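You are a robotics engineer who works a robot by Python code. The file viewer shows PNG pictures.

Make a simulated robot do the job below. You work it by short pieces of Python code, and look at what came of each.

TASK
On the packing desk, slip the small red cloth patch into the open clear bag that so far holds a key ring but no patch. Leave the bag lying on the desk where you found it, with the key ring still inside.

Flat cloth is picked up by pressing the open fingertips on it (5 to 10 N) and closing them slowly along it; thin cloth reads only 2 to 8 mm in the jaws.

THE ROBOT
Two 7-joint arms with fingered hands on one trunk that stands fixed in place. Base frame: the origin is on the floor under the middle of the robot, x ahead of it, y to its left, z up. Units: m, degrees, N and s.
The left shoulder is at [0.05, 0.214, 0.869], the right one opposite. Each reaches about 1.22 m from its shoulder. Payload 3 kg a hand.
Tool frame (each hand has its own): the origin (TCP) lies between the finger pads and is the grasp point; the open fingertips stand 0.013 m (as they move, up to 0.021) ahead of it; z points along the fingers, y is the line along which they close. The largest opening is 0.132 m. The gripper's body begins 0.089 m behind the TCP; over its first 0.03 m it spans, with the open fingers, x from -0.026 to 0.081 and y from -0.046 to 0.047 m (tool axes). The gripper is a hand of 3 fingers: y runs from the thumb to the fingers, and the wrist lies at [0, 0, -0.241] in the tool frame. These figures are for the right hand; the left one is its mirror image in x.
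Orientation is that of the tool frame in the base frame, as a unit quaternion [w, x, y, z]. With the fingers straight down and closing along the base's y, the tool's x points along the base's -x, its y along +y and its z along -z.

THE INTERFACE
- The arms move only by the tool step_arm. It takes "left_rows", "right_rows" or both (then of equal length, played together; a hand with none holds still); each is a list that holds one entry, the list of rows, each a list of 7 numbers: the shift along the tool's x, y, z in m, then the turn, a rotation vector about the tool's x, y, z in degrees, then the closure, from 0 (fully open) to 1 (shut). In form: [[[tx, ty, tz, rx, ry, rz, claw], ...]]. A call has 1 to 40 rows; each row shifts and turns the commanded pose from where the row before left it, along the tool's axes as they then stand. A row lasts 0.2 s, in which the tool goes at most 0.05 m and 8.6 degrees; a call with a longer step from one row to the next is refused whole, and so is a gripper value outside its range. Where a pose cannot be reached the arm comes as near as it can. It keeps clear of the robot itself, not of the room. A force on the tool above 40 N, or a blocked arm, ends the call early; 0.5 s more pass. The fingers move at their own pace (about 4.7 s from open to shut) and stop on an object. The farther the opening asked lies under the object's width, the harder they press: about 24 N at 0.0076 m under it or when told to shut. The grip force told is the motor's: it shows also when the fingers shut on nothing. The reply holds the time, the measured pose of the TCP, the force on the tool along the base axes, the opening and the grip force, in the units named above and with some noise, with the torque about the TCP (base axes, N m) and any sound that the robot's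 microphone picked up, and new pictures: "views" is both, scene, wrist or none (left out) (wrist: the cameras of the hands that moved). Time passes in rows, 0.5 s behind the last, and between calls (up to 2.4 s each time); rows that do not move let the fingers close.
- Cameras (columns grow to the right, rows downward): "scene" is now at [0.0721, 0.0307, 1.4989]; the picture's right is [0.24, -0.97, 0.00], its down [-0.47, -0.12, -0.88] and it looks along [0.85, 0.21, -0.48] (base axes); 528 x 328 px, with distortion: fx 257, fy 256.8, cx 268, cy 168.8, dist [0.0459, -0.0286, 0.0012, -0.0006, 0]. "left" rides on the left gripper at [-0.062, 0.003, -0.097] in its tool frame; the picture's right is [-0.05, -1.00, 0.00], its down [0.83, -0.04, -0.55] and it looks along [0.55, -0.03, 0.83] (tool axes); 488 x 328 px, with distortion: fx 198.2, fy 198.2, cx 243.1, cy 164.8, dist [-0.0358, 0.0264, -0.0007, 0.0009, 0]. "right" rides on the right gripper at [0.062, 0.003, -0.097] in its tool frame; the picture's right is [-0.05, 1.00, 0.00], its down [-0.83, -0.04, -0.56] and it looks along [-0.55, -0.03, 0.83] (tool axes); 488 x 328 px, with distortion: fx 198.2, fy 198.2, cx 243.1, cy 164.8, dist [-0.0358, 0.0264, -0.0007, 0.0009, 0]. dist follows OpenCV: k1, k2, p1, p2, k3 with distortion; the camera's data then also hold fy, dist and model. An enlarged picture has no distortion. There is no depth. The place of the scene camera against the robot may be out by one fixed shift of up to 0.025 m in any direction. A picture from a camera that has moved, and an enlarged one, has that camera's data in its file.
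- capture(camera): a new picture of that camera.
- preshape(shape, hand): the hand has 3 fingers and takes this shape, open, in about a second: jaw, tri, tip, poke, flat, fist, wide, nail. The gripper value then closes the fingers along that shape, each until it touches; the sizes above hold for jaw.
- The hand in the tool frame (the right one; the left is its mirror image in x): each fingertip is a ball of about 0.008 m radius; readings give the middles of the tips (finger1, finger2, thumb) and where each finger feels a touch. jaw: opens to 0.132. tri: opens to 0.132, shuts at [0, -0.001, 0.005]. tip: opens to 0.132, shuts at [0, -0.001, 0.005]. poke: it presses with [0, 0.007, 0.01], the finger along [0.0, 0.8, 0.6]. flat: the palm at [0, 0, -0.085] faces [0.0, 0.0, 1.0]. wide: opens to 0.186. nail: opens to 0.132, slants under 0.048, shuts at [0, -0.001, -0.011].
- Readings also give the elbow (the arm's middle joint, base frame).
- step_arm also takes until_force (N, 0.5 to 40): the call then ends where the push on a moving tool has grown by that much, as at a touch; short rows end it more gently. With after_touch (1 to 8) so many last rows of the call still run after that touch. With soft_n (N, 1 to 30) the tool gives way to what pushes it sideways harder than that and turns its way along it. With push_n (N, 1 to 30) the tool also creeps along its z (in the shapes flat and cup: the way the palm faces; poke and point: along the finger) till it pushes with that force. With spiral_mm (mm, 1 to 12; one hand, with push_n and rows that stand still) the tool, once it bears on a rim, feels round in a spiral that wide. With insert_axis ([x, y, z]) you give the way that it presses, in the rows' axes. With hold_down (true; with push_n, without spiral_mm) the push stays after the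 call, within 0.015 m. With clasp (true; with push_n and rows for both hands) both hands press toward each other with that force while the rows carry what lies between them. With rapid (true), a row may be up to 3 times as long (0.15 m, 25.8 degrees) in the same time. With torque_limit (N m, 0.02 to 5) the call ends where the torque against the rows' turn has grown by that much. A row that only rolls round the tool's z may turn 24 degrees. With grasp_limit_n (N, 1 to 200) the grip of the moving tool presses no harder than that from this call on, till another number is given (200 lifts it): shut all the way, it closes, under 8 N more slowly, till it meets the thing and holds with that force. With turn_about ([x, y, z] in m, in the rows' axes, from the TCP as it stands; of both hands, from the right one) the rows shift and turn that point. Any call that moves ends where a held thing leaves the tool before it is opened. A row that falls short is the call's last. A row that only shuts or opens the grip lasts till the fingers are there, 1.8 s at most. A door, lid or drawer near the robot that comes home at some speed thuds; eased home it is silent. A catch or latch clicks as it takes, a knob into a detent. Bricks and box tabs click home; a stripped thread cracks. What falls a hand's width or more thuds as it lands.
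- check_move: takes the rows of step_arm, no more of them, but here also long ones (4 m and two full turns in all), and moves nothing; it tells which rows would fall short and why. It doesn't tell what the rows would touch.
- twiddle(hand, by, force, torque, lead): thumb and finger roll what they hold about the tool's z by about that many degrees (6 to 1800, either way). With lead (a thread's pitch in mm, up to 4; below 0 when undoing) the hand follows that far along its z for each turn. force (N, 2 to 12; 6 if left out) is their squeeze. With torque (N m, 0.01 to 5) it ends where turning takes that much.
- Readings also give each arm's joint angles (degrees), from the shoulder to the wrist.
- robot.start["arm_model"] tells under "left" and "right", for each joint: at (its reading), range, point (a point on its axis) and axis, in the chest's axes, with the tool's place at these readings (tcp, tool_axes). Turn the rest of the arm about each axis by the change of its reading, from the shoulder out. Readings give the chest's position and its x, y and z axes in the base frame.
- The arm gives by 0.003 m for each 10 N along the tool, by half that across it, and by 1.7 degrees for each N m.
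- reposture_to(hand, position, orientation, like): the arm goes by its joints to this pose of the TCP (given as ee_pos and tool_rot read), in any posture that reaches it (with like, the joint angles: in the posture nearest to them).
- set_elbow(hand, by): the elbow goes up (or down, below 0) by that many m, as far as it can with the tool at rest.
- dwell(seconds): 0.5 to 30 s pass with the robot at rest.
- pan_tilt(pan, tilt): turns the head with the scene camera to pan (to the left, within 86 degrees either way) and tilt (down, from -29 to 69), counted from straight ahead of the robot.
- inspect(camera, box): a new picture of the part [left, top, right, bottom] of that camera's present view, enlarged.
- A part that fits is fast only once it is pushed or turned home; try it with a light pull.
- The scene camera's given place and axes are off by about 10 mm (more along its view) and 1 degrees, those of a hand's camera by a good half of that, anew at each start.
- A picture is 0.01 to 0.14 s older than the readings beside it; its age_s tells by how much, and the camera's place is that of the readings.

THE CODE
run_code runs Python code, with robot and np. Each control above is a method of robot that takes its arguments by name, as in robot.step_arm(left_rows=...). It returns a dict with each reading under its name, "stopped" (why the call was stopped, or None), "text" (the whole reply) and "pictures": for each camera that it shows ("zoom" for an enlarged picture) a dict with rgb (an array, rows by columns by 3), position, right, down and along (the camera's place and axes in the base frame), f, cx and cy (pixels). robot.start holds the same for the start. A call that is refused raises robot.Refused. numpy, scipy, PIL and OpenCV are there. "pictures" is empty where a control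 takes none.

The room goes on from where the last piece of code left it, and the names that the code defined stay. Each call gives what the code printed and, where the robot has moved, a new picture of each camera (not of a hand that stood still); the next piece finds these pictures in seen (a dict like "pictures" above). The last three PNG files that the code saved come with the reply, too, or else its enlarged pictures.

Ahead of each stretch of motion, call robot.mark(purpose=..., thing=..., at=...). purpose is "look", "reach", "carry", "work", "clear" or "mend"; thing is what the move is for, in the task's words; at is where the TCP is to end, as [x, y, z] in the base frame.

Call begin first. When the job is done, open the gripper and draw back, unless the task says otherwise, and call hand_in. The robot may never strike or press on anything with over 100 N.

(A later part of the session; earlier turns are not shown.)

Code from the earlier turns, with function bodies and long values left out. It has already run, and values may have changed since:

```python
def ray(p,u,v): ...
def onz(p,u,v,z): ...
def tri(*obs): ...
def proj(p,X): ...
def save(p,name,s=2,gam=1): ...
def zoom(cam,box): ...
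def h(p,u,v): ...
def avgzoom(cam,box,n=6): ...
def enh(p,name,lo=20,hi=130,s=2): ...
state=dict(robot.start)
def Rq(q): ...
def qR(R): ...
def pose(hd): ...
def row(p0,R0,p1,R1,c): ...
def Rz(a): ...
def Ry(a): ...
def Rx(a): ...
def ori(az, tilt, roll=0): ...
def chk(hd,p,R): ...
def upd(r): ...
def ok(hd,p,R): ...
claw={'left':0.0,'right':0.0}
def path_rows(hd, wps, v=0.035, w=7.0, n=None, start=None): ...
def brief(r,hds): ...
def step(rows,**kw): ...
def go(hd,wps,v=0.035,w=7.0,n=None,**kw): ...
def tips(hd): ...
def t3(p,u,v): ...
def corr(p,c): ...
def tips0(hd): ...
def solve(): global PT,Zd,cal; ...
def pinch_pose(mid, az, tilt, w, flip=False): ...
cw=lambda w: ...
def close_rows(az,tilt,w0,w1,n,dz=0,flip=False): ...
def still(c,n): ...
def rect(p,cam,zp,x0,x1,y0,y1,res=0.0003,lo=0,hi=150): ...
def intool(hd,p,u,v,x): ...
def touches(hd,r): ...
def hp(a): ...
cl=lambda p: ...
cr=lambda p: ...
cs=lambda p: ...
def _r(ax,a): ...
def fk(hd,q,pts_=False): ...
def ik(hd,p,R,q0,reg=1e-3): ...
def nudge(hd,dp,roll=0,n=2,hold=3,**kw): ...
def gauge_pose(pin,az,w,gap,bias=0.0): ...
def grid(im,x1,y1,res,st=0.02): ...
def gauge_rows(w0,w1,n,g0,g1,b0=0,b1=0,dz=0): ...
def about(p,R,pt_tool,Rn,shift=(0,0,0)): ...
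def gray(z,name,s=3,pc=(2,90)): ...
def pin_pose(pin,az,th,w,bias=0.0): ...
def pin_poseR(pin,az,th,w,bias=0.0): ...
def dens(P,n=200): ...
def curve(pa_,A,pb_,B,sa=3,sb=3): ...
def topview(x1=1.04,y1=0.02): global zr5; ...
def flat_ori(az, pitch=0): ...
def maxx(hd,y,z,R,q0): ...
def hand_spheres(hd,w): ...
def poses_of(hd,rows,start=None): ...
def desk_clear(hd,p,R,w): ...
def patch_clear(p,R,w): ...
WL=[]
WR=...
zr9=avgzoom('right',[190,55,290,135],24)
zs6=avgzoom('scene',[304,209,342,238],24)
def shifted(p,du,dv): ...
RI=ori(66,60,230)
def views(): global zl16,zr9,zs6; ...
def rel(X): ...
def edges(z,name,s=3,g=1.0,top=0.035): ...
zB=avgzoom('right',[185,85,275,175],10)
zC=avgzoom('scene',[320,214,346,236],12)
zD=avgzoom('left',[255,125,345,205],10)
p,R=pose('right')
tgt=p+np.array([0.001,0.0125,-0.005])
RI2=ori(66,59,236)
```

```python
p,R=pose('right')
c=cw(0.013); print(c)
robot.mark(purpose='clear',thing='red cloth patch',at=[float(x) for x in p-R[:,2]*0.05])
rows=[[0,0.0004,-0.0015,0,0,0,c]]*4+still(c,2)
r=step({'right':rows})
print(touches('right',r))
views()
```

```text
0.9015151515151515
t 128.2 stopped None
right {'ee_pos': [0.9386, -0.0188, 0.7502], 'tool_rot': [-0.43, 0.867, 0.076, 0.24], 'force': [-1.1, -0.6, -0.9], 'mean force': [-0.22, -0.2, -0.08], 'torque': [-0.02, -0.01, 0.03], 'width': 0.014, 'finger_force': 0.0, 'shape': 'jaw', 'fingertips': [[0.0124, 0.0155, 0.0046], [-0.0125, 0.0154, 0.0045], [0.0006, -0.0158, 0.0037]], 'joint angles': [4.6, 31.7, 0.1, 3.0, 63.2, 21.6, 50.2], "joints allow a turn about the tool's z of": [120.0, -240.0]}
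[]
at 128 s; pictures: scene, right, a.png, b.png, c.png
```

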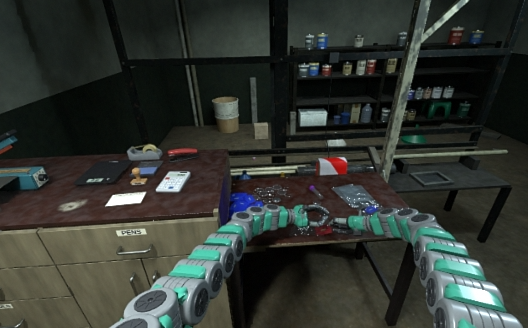

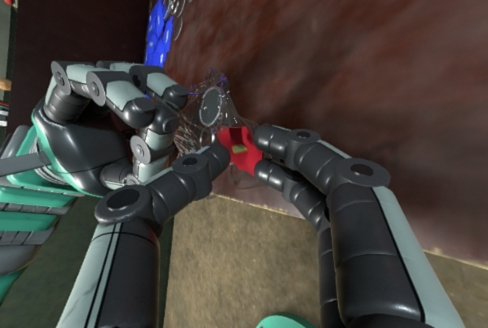

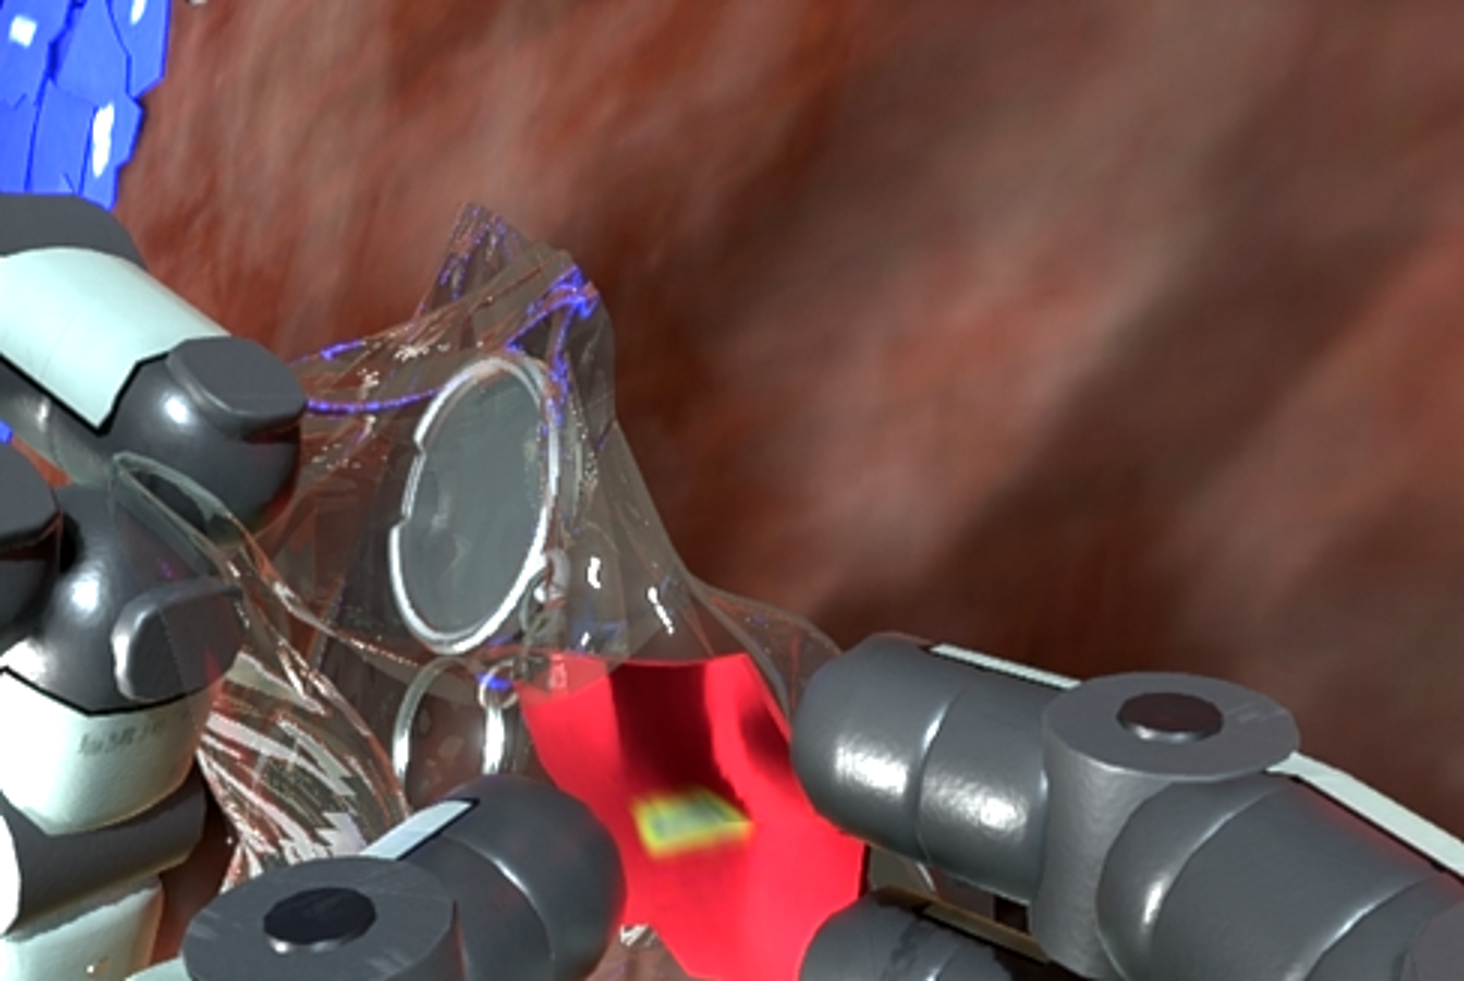

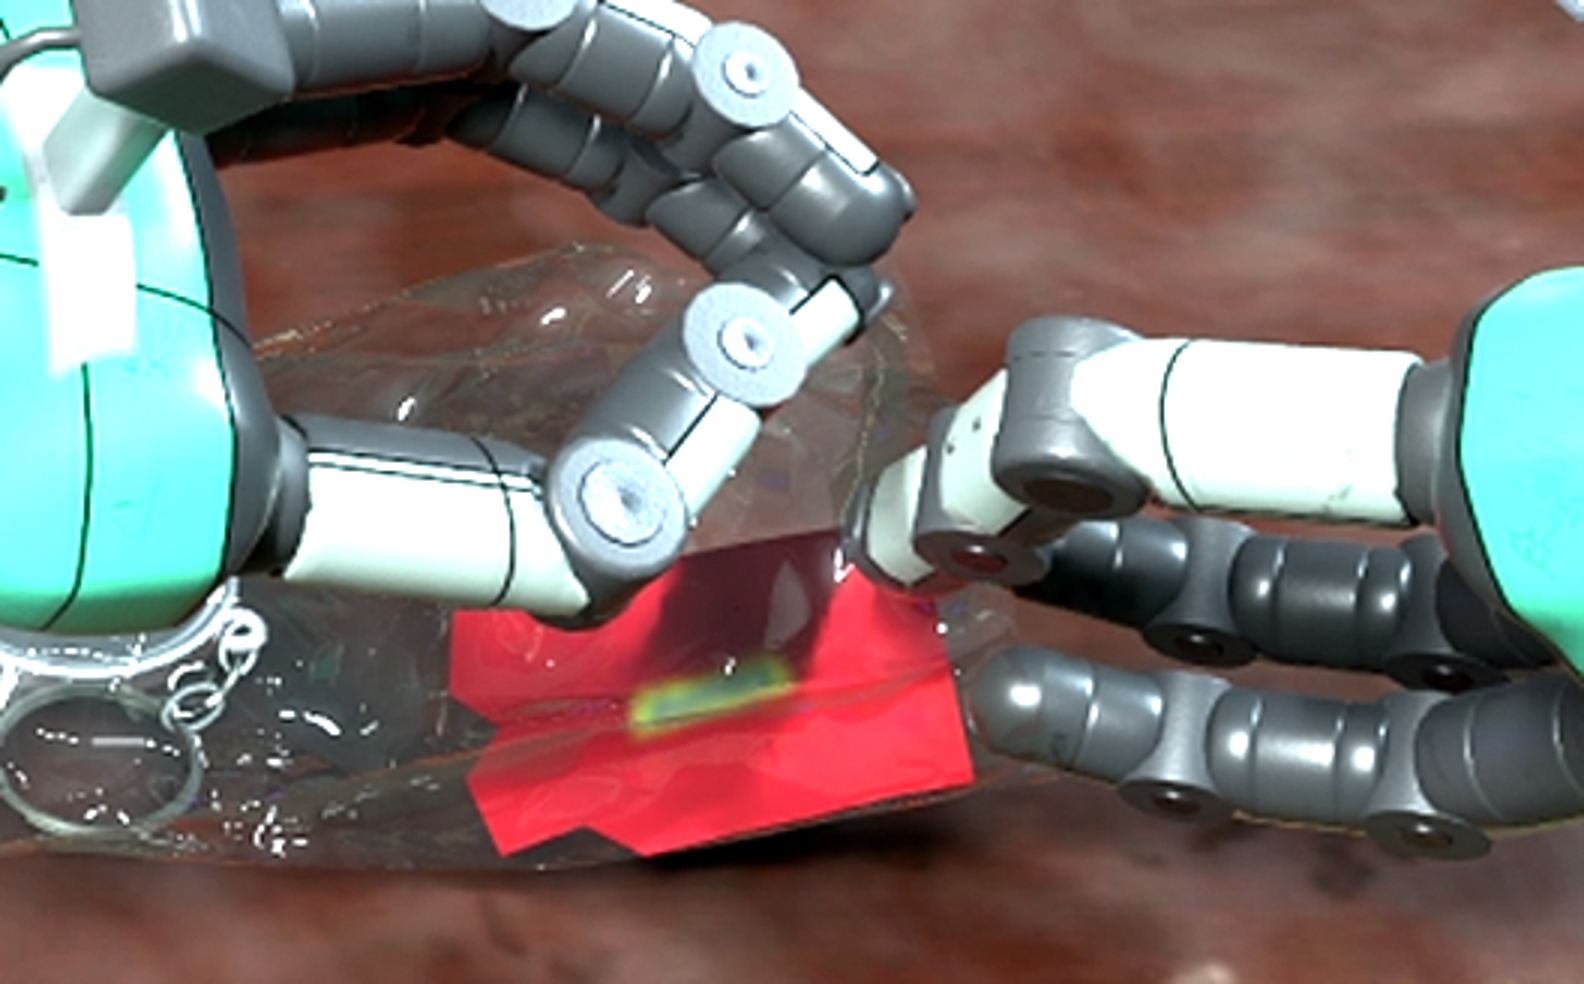

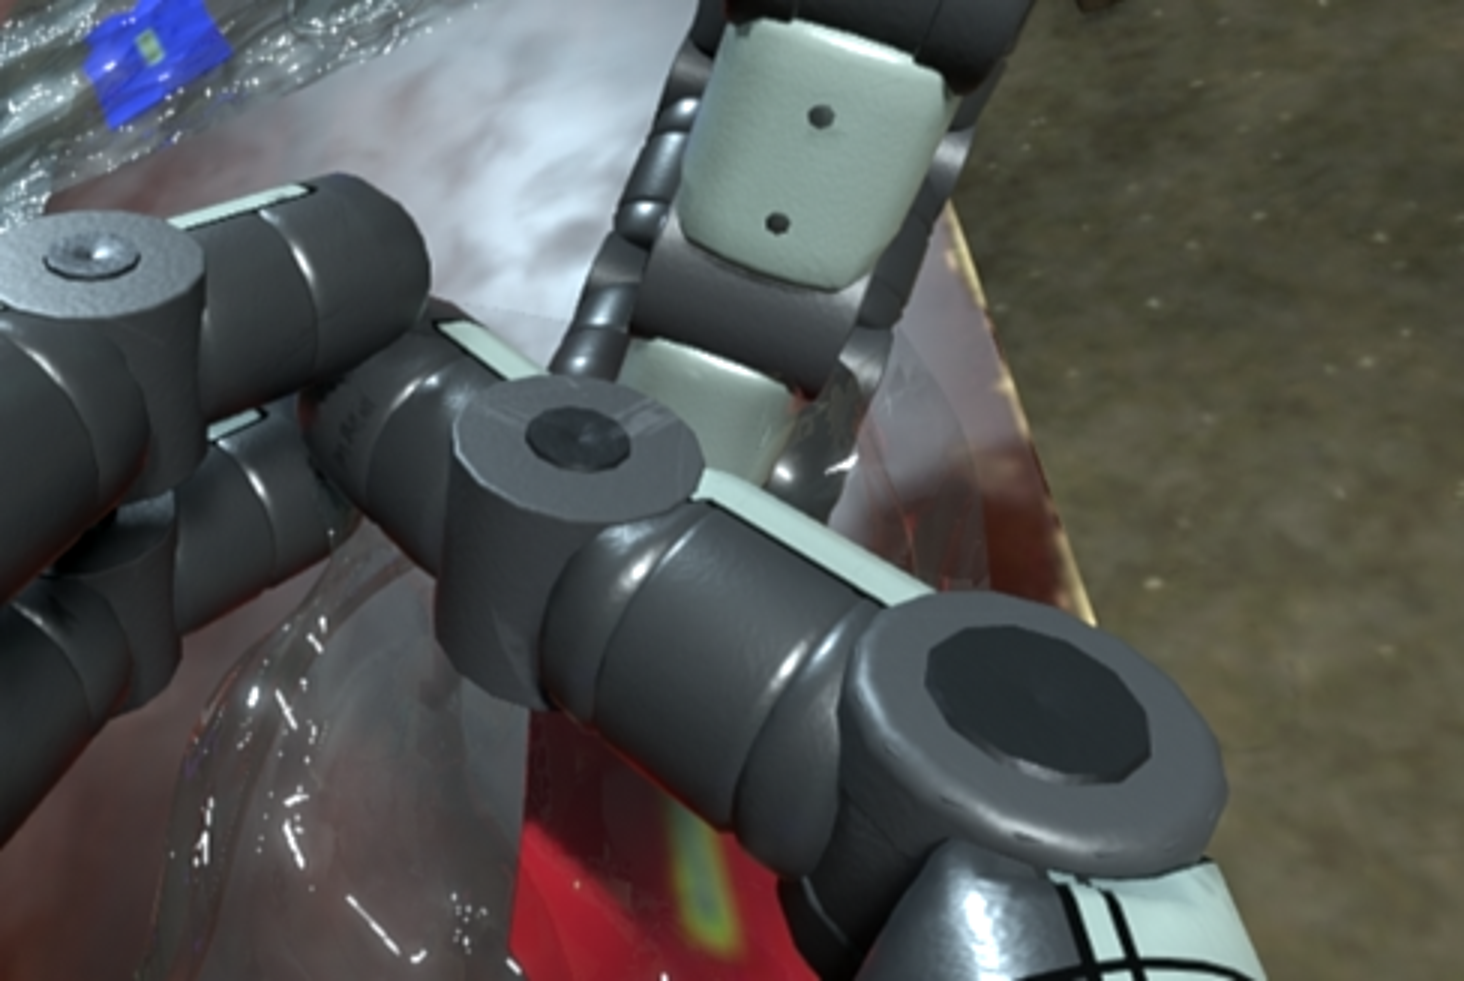

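```python
for nm,s,rr in [('rear near',(973,778),None),('mark rear',(790,675),(735,815)),('mark front',(635,715),(650,828))]:
    if rr: print(nm,tri(t3(cs(zs6),*s),t3(cr(zr9),*rr)))
p,R=pose('right')
t1=p+np.array([-0.006,-0.022,0.009]); t2=p+np.array([-0.02,-0.065,0.03])
robot.mark(purpose='clear',thing='bag',at=[float(x) for x in t2])
r=go('right',[(t1,RI2,claw['right']),(t2,ori(64,60,236),claw['right'])],n=9)
zA=avgzoom('scene',[285,200,355,244],6); enh(zA,'a.png',10,160,s=3)
zB=avgzoom('right',[165,50,325,180],6); enh(zB,'b.png',5,135,s=3)
zD=avgzoom('left',[170,110,420,328],6); enh(zD,'c.png',10,220,s=3)
```

```text
mark rear (array([0.9420122 , 0.00960718, 0.72552801]), [0.0012, 0.0012])
mark front (array([0.93549722, 0.03005779, 0.71938626]), [0.0008, 0.0008])
t 130.6 stopped None
right {'ee_pos': [0.9198, -0.083, 0.7818], 'tool_rot': [-0.434, 0.865, 0.059, 0.247], 'force': [0.5, -0.1, -0.2], 'torque': [0.02, -0.01, -0.01], 'width': 0.014, 'finger_force': 0.0, 'shape': 'jaw', 'fingertips': [[0.0124, 0.0155, 0.0046], [-0.0125, 0.0154, 0.0045], [0.0006, -0.0158, 0.0037]], 'joint angles': [7.4, 28.2, 1.6, 7.7, 66.7, 21.7, 40.3], "joints allow a turn about the tool's z of": [130.0, -240.0]}
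at 131 s; pictures: scene, right, a.png, b.png, c.png
```

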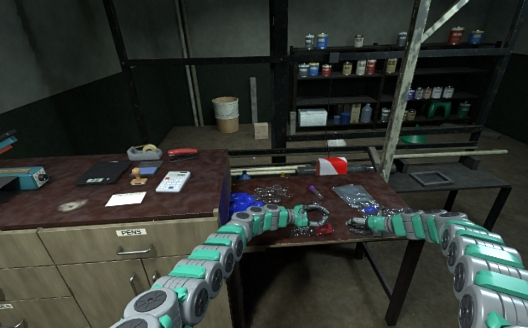

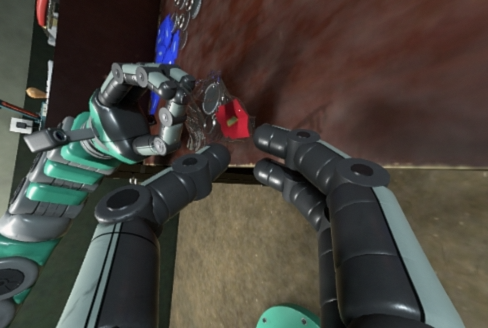

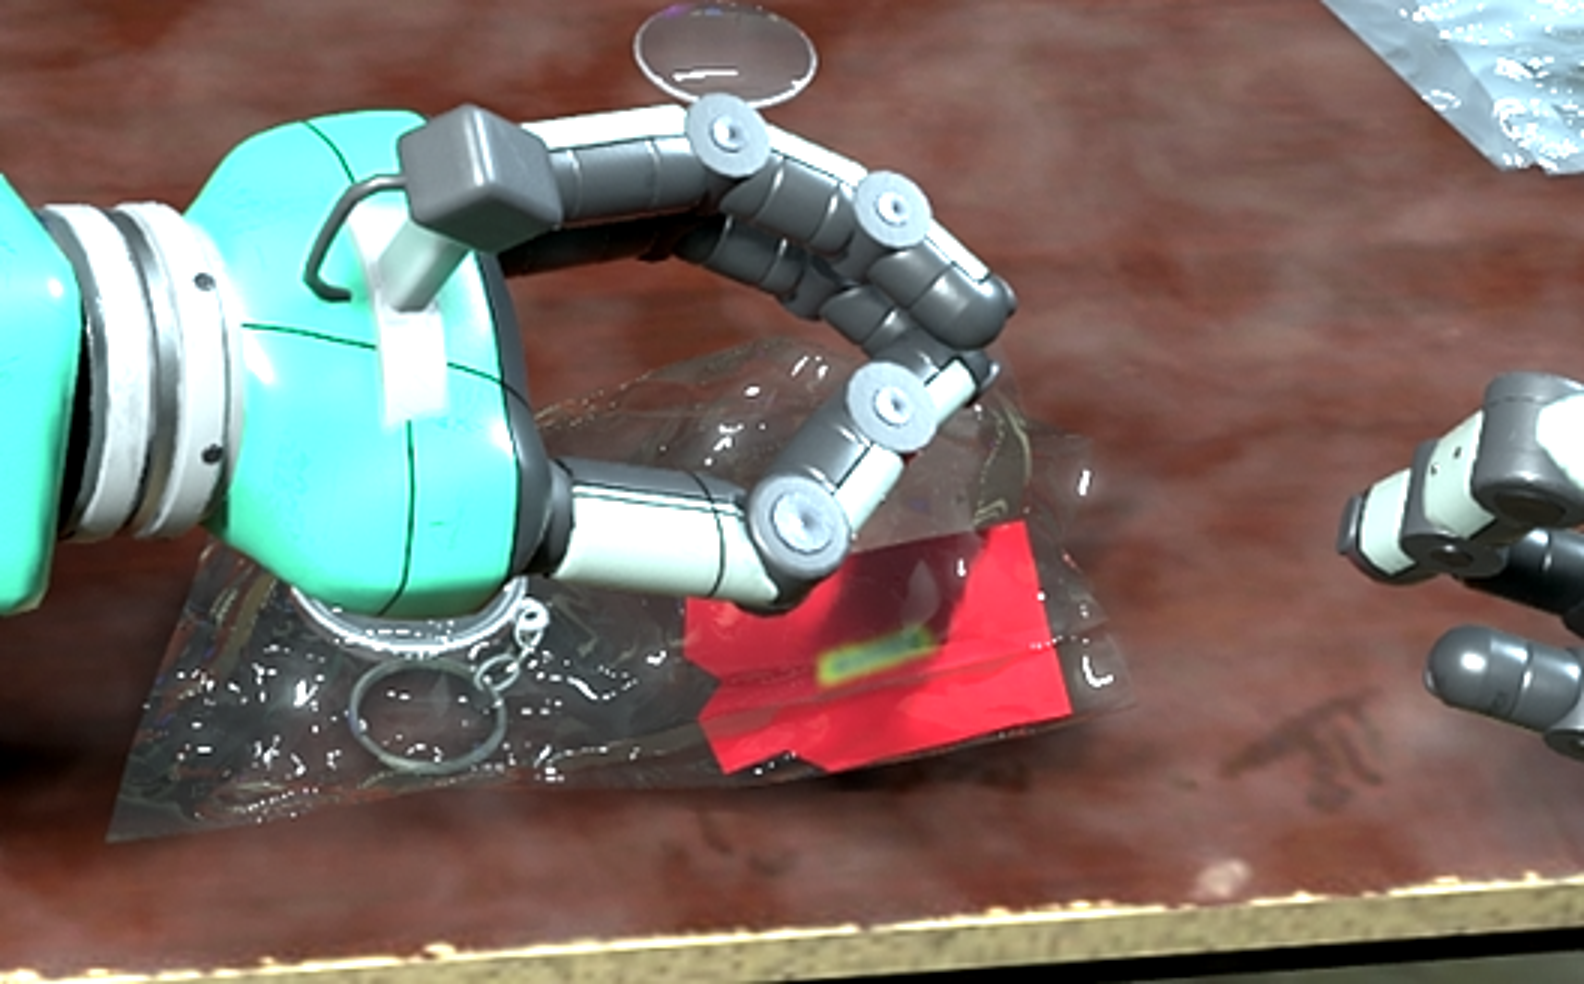

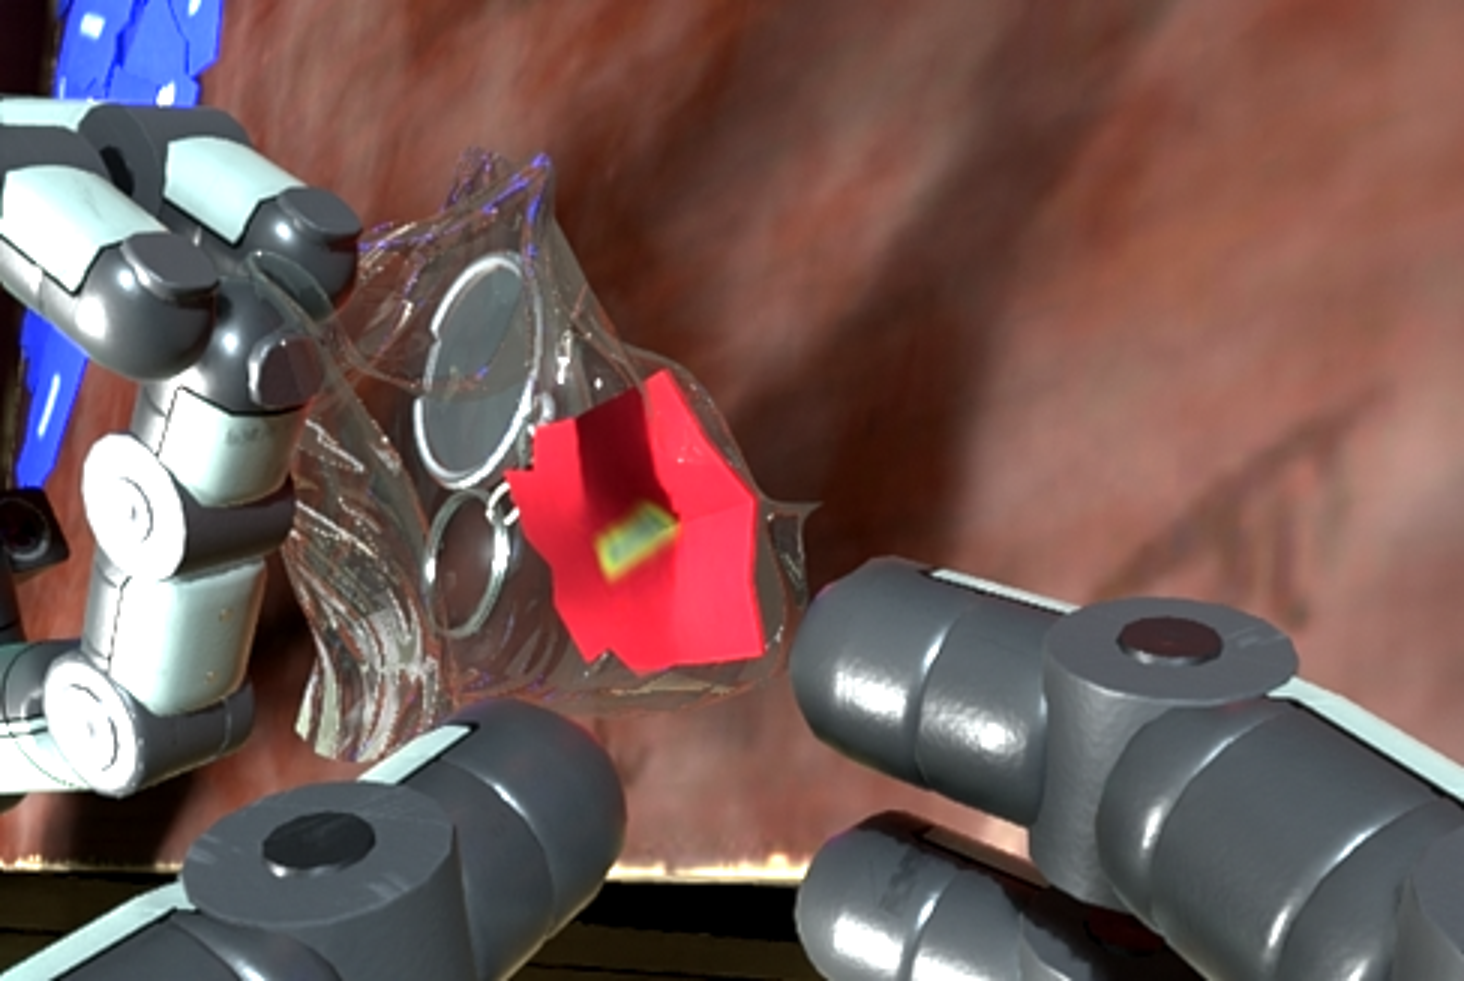

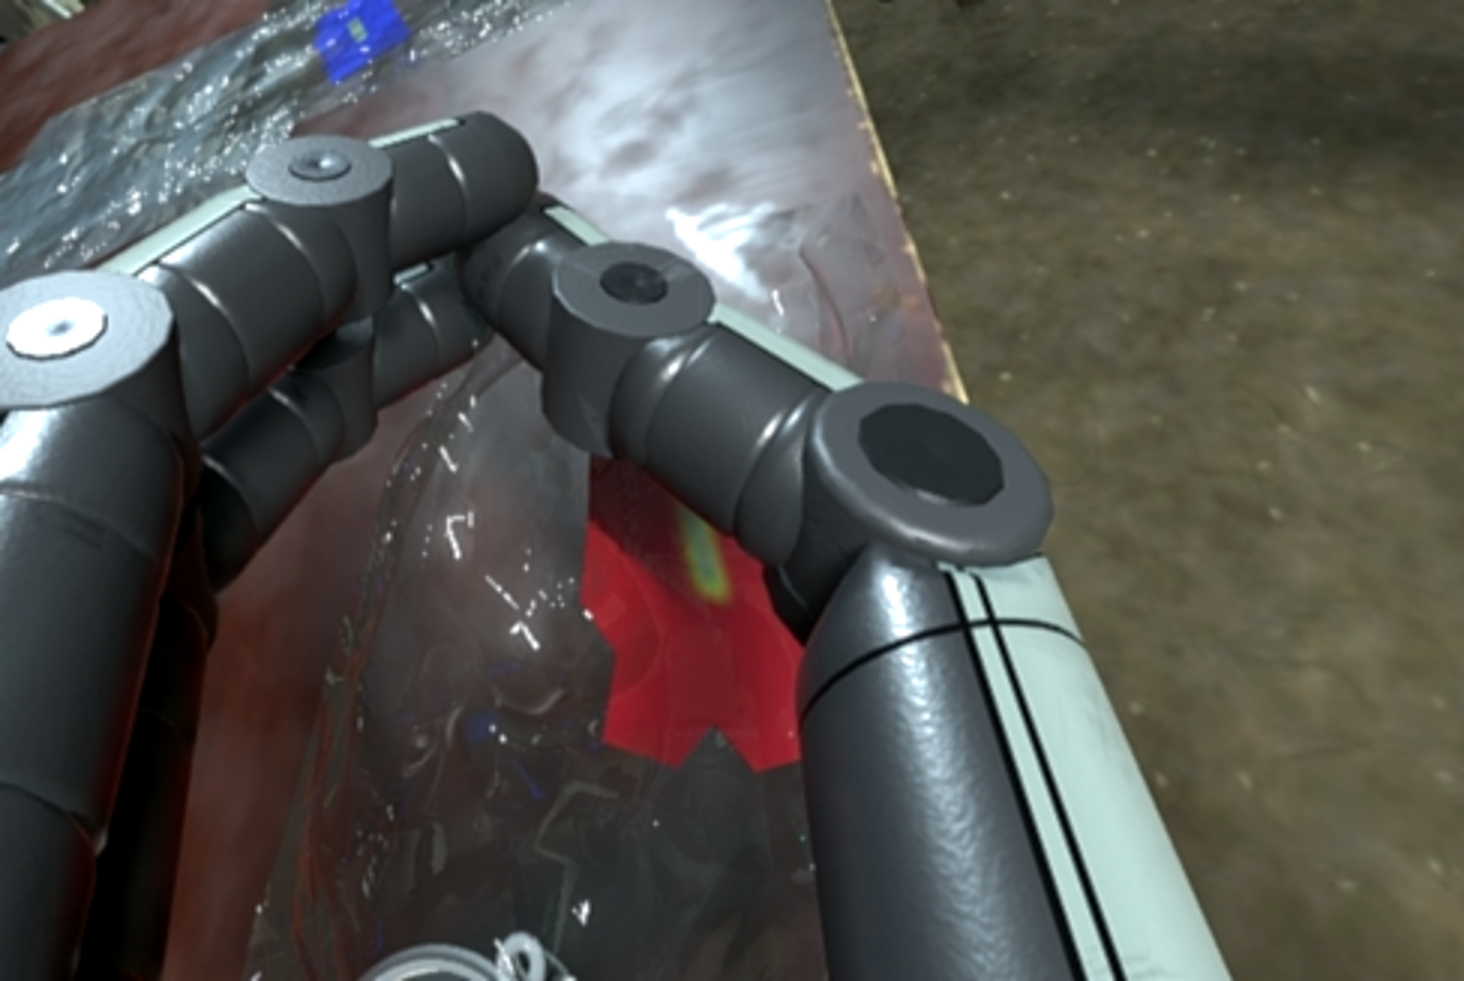

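```python
for w_ in WL:
    R_=w_[1]; print(np.round(w_[0],3), np.degrees(np.arctan2(R_[1,2],R_[0,2])).round(), np.degrees(np.arccos(-R_[2,2])).round())
print(state.keys())
print('ring',onz(*t3(cs(zA),428,715),0.702),'corner',onz(*t3(cs(zA),107,842),0.70))
```

```text
[1.049 0.132 0.763] -2.0 66.0
[1.028 0.096 0.771] -19.0 70.0
[1.    0.064 0.778] -36.0 73.0
[0.968 0.037 0.786] -53.0 77.0
[0.949 0.015 0.793] -62.0 80.0
dict_keys(['stopped', 'text', 'clock', 'left_ee_pos', 'left_tool_rot', 'left_force', 'left_torque', 'left_width', 'left_finger_force', 'left_shape', 'left_fingertips', 'left_joint angles', 'left_elbow', 'right_ee_pos', 'right_tool_rot', 'right_force', 'right_torque', 'right_width', 'right_finger_force', 'right_shape', 'right_fingertips', 'right_joint angles', 'right_elbow', 'chest position', 'chest axes', 'head pan, tilt', 'pictures', 'arm_model', "left joints allow a turn about the tool's z of", 'left_touch', 'stopped in row 19 (left hand)', 'left_mean force', 'right_mean force', 'stopped in row 11 (left hand)', 'stopped in row 17 (left hand)', 'stopped in row 9 (left hand)', 'stopped in row 12 (left hand)', "right joints allow a turn about the tool's z of", 'right_touch', 'stopped in row 4 (right hand)', 'stopped in row 5 (right hand)'])
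ring [0.92684032 0.10197597 0.702     ] corner [0.88034663 0.15761132 0.7       ]
at 131 s; pictures: none, as the robot has not moved
```

```python
WB=[((0.972,0.042,0.812),ori(-52,84,29),1.0),((1.000,0.068,0.830),ori(-34,88,29),1.0),
    ((1.035,0.108,0.815),ori(-10,85,29),1.0),((1.058,0.150,0.780),ori(12,80,29),1.0),((1.066,0.176,0.745),ori(24,76,29),1.0),((1.068,0.178,0.722),ori(24,73,29),1.0)]
q=np.array(state['left_joint angles'])
print(fk('left',q,True)[2][-6:].round(3))
for p_,R_,c_ in WB:
    q,e=ik('left',np.array(p_),R_,q); P=fk('left',q,True)[2]
    print(p_,q,e,'maxy',P[P[:,0]>0.55][:,1].max().round(3),'minz',P[-5:-1,2].round(3),'clear',round(desk_clear('left',np.array(p_),R_,0.0),4))
rows=path_rows('left',WB,v=0.02,w=6); print(len(rows),robot.check_move(left_rows=[rows])['text'])
```

```text
[[0.579 0.308 0.908]
 [0.652 0.306 0.888]
 [0.715 0.304 0.871]
 [0.783 0.276 0.851]
 [0.838 0.227 0.833]
 [0.949 0.017 0.79 ]]
(0.972, 0.042, 0.812) [  2.3  30.    3.2   9.4 103.7  21.1 -68. ] 0.0 maxy 0.289 minz [0.937 0.897 0.859 0.835] clear 0.0822
(1.0, 0.068, 0.83) [-17.6  28.4  15.5  12.3 120.5  19.4 -82.9] 0.0 maxy 0.24 minz [0.947 0.9   0.86  0.837] clear 0.0861
(1.035, 0.108, 0.815) [-35.2  29.5  22.2  10.4 148.8  13.1 -96.7] 0.0 maxy 0.155 minz [0.938 0.895 0.859 0.836] clear 0.0828
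(1.058, 0.15, 0.78) [-47.8  37.   26.7   0.4 164.    0.3 -84.9] 0.0318 maxy 0.158 minz [0.897 0.881 0.863 0.846] clear 0.054
(1.066, 0.176, 0.745) [-10.8  34.5  -1.2   2.9  79.4 -12.3  -6.1] 0.0 maxy 0.178 minz [0.882 0.854 0.825 0.801] clear 0.0225
(1.068, 0.178, 0.722) [-10.4  36.3  -1.3   0.1  91.4 -11.7 -19.3] 0.0 maxy 0.176 minz [0.863 0.842 0.817 0.793] clear 0.0021
21 left hand would fall short: row 15, 16, 17, 18, 19 (row 15: joint 2, 5 at its end (1 is at the shoulder); short by 0.014 m and 6.0 degrees; another posture of the arm reaches the last pose)
left fingertips at the last pose, as now bent (base frame): [[1.078, 0.177, 0.733], [1.068, 0.189, 0.714], [1.073, 0.175, 0.721]]
at 131 s; pictures: scene
```

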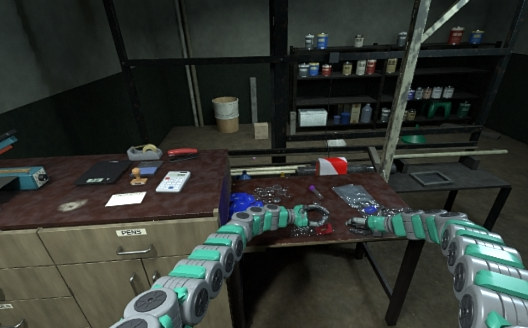

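```python
def test(W):
    q=np.array(state['left_joint angles'])
    rows=path_rows('left',W,v=0.02,w=6)
    for p_,R_ in poses_of('left',rows)[::2]:
        q,e=ik('left',np.array(p_),R_,q); P=fk('left',q,True)[2]
        print(np.round(p_,3),q,e,'maxy',P[P[:,0]>0.55][:,1].max().round(3),'clear',round(desk_clear('left',np.array(p_),R_,0.0),4))
    print(len(rows),robot.check_move(left_rows=[rows])['text'])
WB=[((0.970,0.042,0.812),ori(-52,80,29),1.0),((0.998,0.068,0.830),ori(-35,78,29),1.0),
    ((1.032,0.108,0.815),ori(-10,72,29),1.0),((1.054,0.150,0.780),ori(12,68,29),1.0),((1.064,0.176,0.745),ori(24,70,29),1.0),((1.066,0.178,0.722),ori(24,70,29),1.0)]
try: test(WB)
except Exception as ex: print(ex)
```

```text
too many values to unpack (expected 2)
at 131 s; pictures: none, as the robot has not moved
```

```python
def test(W,v=0.02,w=6):
    q=np.array(state['left_joint angles'])
    rows=path_rows('left',W,v=v,w=w)
    for p_,R_,_ in poses_of('left',rows)[::2]:
        q,e=ik('left',np.array(p_),R_,q); P=fk('left',q,True)[2]
        print(np.round(p_,3),q,e,'maxy',P[P[:,0]>0.55][:,1].max().round(3),'clear',round(desk_clear('left',np.array(p_),R_,0.0),4))
    print(len(rows),robot.check_move(left_rows=[rows])['text'])
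test(WB)
```

```text
[0.953 0.023 0.797] [  5.2  30.9   1.2   7.3  93.2  21.8 -59.2] 0.0 maxy 0.293 clear 0.0711
[0.967 0.038 0.809] [  2.4  29.4   3.    9.4  98.3  20.5 -64.3] 0.0 maxy 0.287 clear 0.083
[0.982 0.053 0.82 ] [ -7.9  27.9   9.8  11.3 102.   18.7 -69.1] 0.0 maxy 0.268 clear 0.0943
[0.998 0.068 0.83 ] [-17.5  26.7  15.6  12.3 107.   15.8 -73.4] 0.0 maxy 0.24 clear 0.1057
[1.013 0.085 0.823] [-25.3  26.3  19.2  12.2 115.1  12.3 -77.5] 0.0 maxy 0.205 clear 0.1017
[1.028 0.103 0.817] [-34.7  27.2  22.9  10.3 122.8   8.3 -77.9] 0.0 maxy 0.164 clear 0.0973
[1.04  0.123 0.802] [-44.2  30.5  26.    6.  118.1   3.7 -59.6] 0.0 maxy 0.131 clear 0.0847
[1.05  0.143 0.786] [-8.9 27.7 -0.2 10.8 50.1 -7.2 19.8] 0.0 maxy 0.143 clear 0.0681
[1.058 0.162 0.764] [-10.3  30.3  -0.5   7.4  76.6  -9.1  -2.9] 0.0 maxy 0.161 clear 0.0468
[1.064 0.176 0.743] [-10.3  33.7  -1.3   2.9  92.4 -11.5 -18.1] 0.0 maxy 0.176 clear 0.0251
[1.066 0.178 0.722] [-10.1  35.4  -1.3   0.8  96.3 -11.5 -23.2] 0.0 maxy 0.178 clear 0.0045
21 every row is in reach
left fingertips at the last pose, as now bent (base frame): [[1.076, 0.177, 0.733], [1.066, 0.189, 0.714], [1.071, 0.176, 0.721]]
at 131 s; pictures: scene
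```

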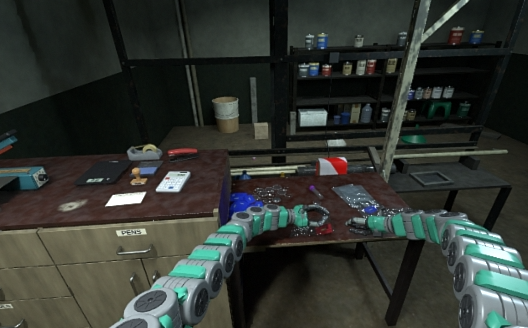

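```python
robot.mark(purpose='carry',thing='bag back to its place on the desk',at=[1.066,0.178,0.722])
W1=[((0.970,0.042,0.812),ori(-52,78,29),1.0),((0.998,0.068,0.830),ori(-35,75,29),1.0)]
r=go('left',W1,n=12)
zA=avgzoom('scene',[275,192,355,242],6); enh(zA,'a.png',10,160,s=3)
zB=avgzoom('right',[130,20,290,150],6); enh(zB,'b.png',5,135,s=3)
zD=avgzoom('left',[170,110,420,328],6); enh(zD,'c.png',10,220,s=3)
```

```text
t 133.5 stopped None
left {'ee_pos': [0.999, 0.0666, 0.8309], 'tool_rot': [0.61, 0.42, 0.671, -0.03], 'force': [0.6, -0.6, -0.3], 'torque': [0.02, 0.01, -0.01], 'width': 0.0, 'finger_force': 5.2, 'shape': 'tip', 'fingertips': [[-0.0118, 0.0018, 0.003], [0.0125, 0.0057, 0.0057], [0.0001, -0.0045, 0.0029]], 'joint angles': [42.7, 31.9, -27.4, 4.3, 97.4, 7.0, -47.9], "joints allow a turn about the tool's z of": [160.0, -240.0]}
at 133 s; pictures: scene, left, a.png, b.png, c.png
```

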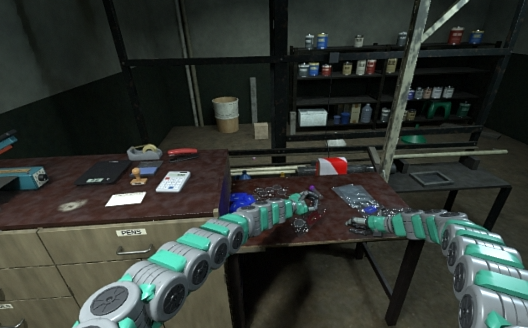

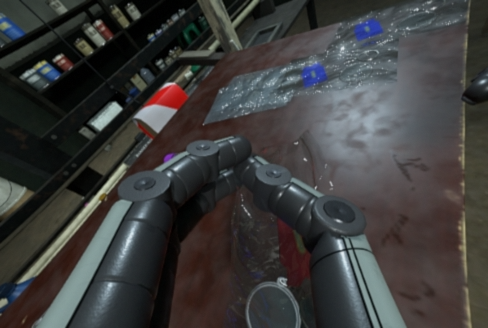

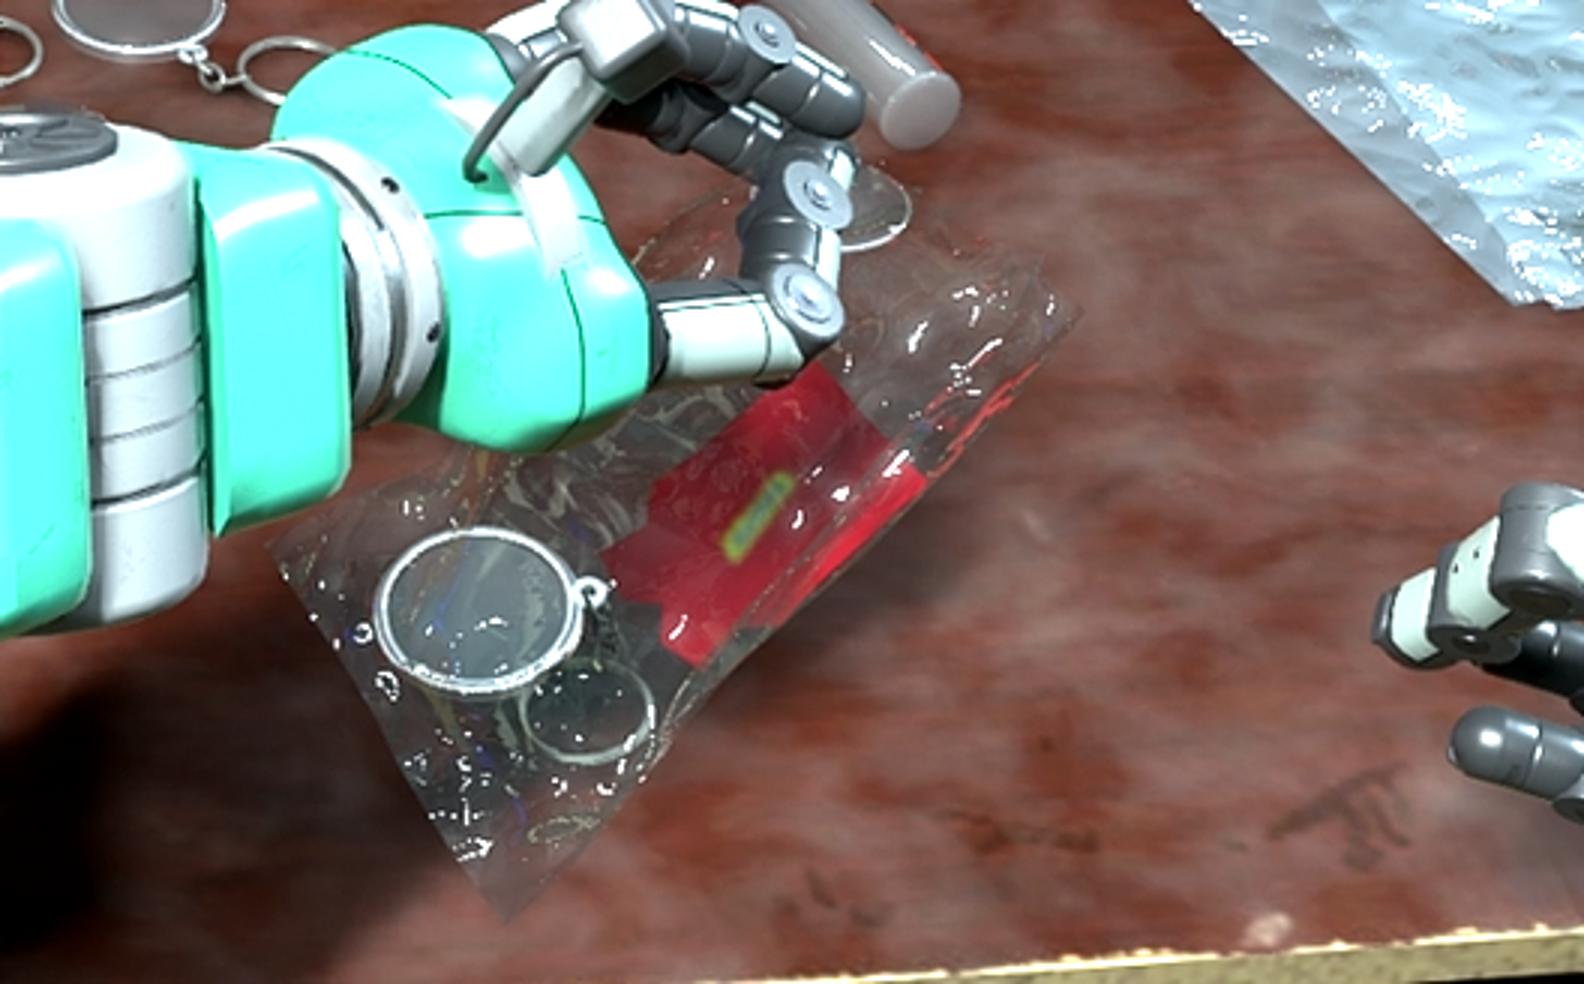

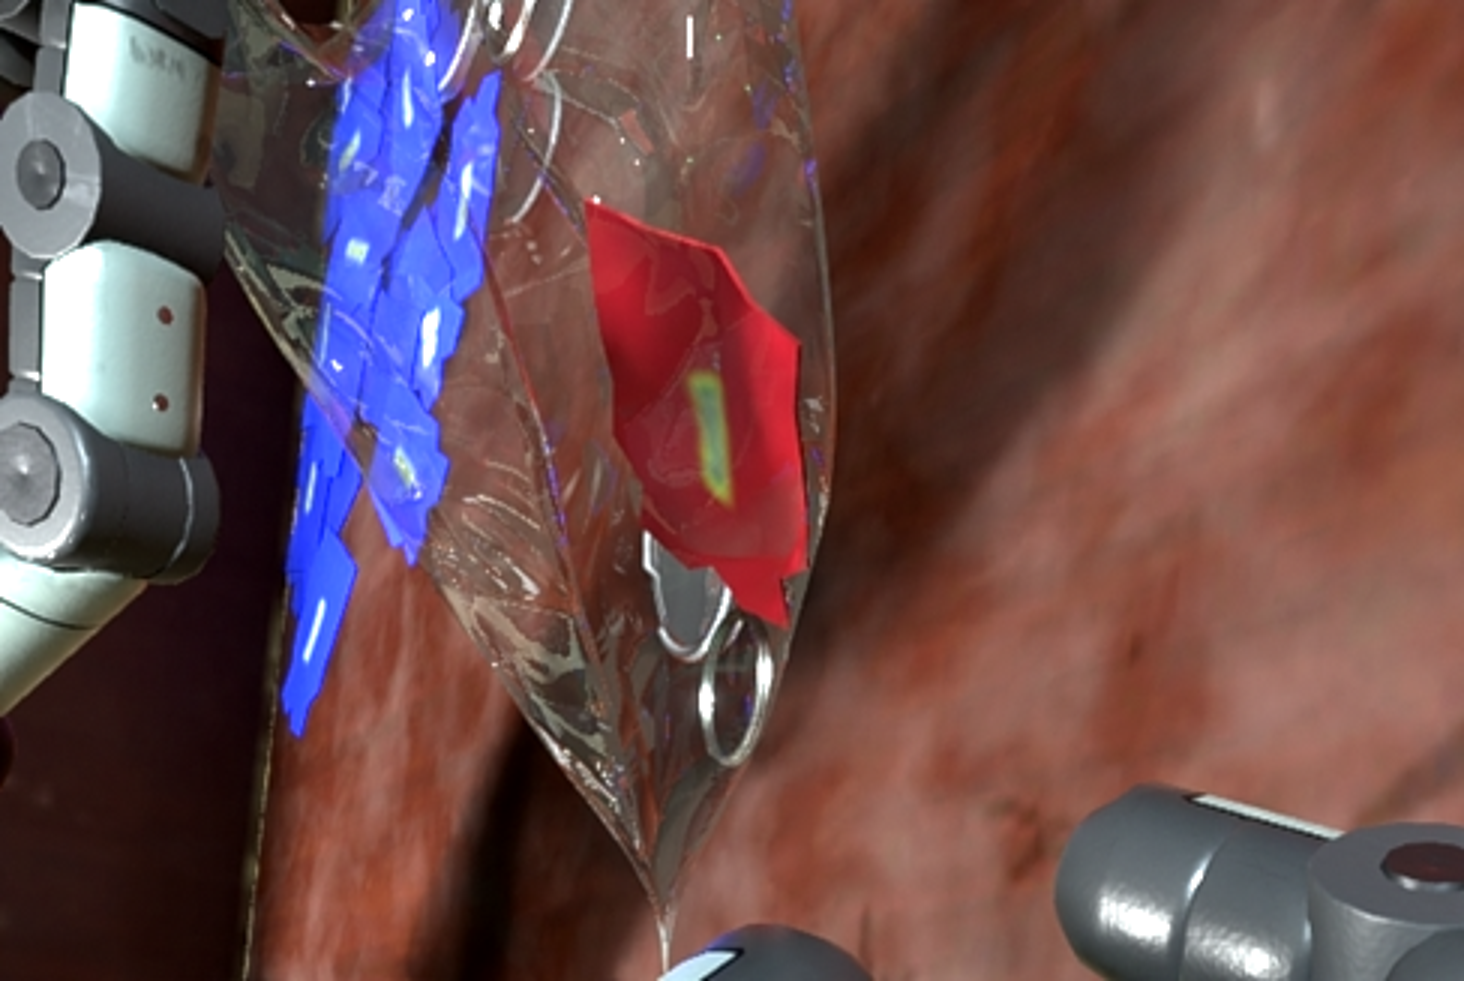

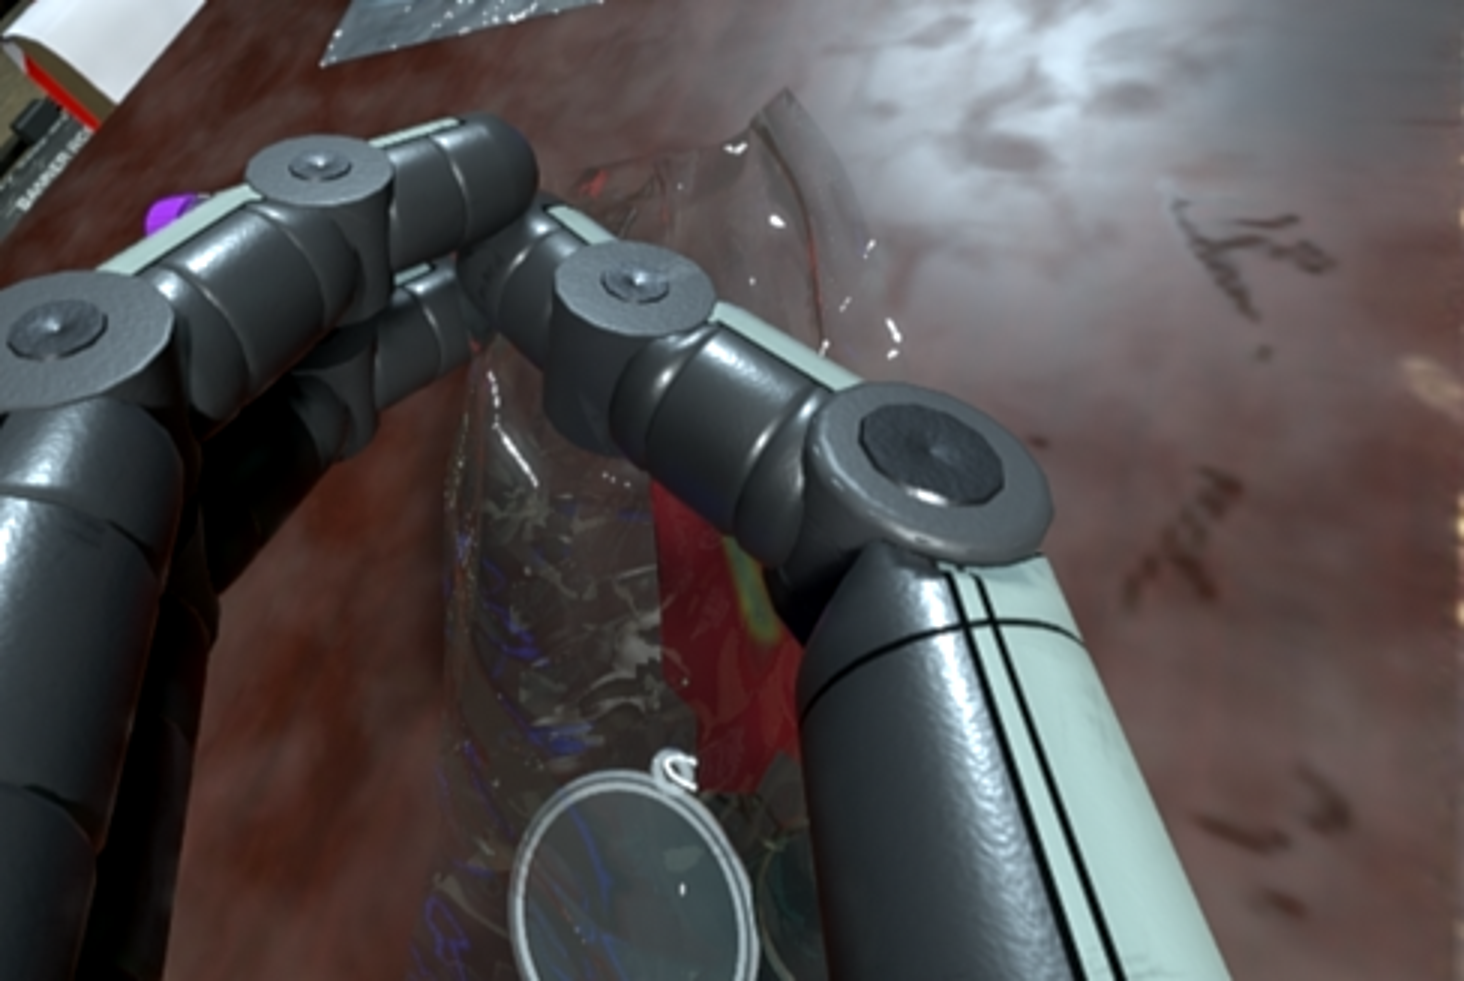

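```python
print(fk('left',np.array(state['left_joint angles']),True)[2].round(3))
for nm,uv,z in [('NL',(268,545),0.703),('NR',(508,922),0.703),('disc',(480,610),0.706),('ring',(588,712),0.703)]:
    print(nm,onz(*t3(cs(zA),*uv),z).round(3))
print(tri(t3(cs(zA),588,712),t3(cr(zB),735,690)), tri(t3(cs(zA),593,590),t3(cl(zD),675,770)))
W2=[((1.034,0.104,0.810),ori(-10,69,29),1.0),((1.056,0.146,0.782),ori(12,66,29),1.0),((1.064,0.178,0.750),ori(24,69,29),1.0)]
test(W2)
```

```text
[[0.05  0.214 0.953]
 [0.079 0.241 1.017]
 [0.129 0.287 1.051]
 [0.185 0.338 1.043]
 [0.258 0.358 1.036]
 [0.332 0.342 1.032]
 [0.405 0.326 1.022]
 [0.477 0.309 1.006]
 [0.548 0.292 0.985]
 [0.617 0.275 0.959]
 [0.677 0.261 0.936]
 [0.744 0.235 0.912]
 [0.808 0.201 0.89 ]
 [0.999 0.067 0.828]]
NL [0.993 0.182 0.703]
NR [0.881 0.109 0.703]
disc [0.977 0.129 0.706]
ring [0.951 0.101 0.703]
(array([0.94808316, 0.10110651, 0.70764763]), [0.0016, 0.0016]) (array([0.98204963, 0.10472621, 0.71252581]), [0.0007, 0.0007])
[1.003 0.071 0.828] [-19.4  26.2  16.2  12.2 105.   13.9 -70.8] 0.0 maxy 0.227 clear 0.1071
[1.015 0.083 0.821] [-25.2  26.2  18.7  11.8 110.7  11.  -72.7] 0.0 maxy 0.2 clear 0.1022
[1.029 0.099 0.813] [-33.6  27.1  21.8   9.9 115.3   7.2 -70.1] 0.0 maxy 0.161 clear 0.0953
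[1.042 0.119 0.8  ] [-41.4  29.9  24.    6.2 106.    2.8 -48.6] 0.0 maxy 0.126 clear 0.0823
[1.053 0.14  0.786] [-9.9 28.   0.3  9.9 63.2 -6.3  6.6] 0.0 maxy 0.14 clear 0.068
[1.06  0.162 0.766] [-10.4  30.4  -0.5   6.8  84.1  -9.  -10.3] 0.0 maxy 0.161 clear 0.0487
[1.064 0.178 0.75 ] [-10.1  33.1  -1.3   3.3  94.4 -11.4 -19.8] 0.0 maxy 0.178 clear 0.0325
13 every row is in reach
left fingertips at the last pose, as now bent (base frame): [[1.073, 0.178, 0.759], [1.063, 0.189, 0.74], [1.068, 0.176, 0.747]]
at 133 s; pictures: scene
```

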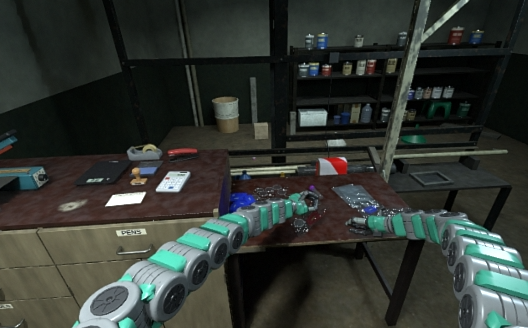

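```python
print(robot.start['right_ee_pos'],robot.start['left_ee_pos'])
for k in ['left','right']:
    R_=qR(robot.start[k+'_tool_rot']); print(R_.round(2))
W2=[((1.017,0.093,0.826),ori(-7,66,29),1.0),((1.024,0.126,0.820),ori(18,64,29),1.0),((1.028,0.159,0.803),ori(34,70,29),1.0),((1.050,0.172,0.770),ori(30,72,29),1.0)]
test(W2,v=0.012,w=4.5)
rowsL=path_rows('left',W2,v=0.012,w=4.5)
WR=[((0.76,-0.27,0.87),ori(45,68,225),claw['right'])]
rowsR=path_rows('right',WR,n=12); rowsR=rowsR+still(claw['right'],len(rowsL)-12)
print(robot.check_move(left_rows=[rowsL],right_rows=[rowsR])['text'])
```

```text
[0.7173, -0.2063, 0.9571] [0.5985, 0.313, 0.9991]
Traceback (most recent call last):
  File "code101", line 3, in <module>
    R_=qR(robot.start[k+'_tool_rot']); print(R_.round(2))
  File "code5", line 5, in qR
    q=Rot.from_matrix(R).as_quat(); return [q[3],q[0],q[1],q[2]]
      ~~~~~~~~~~~~~~~^^^
ValueError: Expected `matrix` to have shape (3, 3) or (N, 3, 3), got (4,)
at 133 s; pictures: none, as the robot has not moved
```

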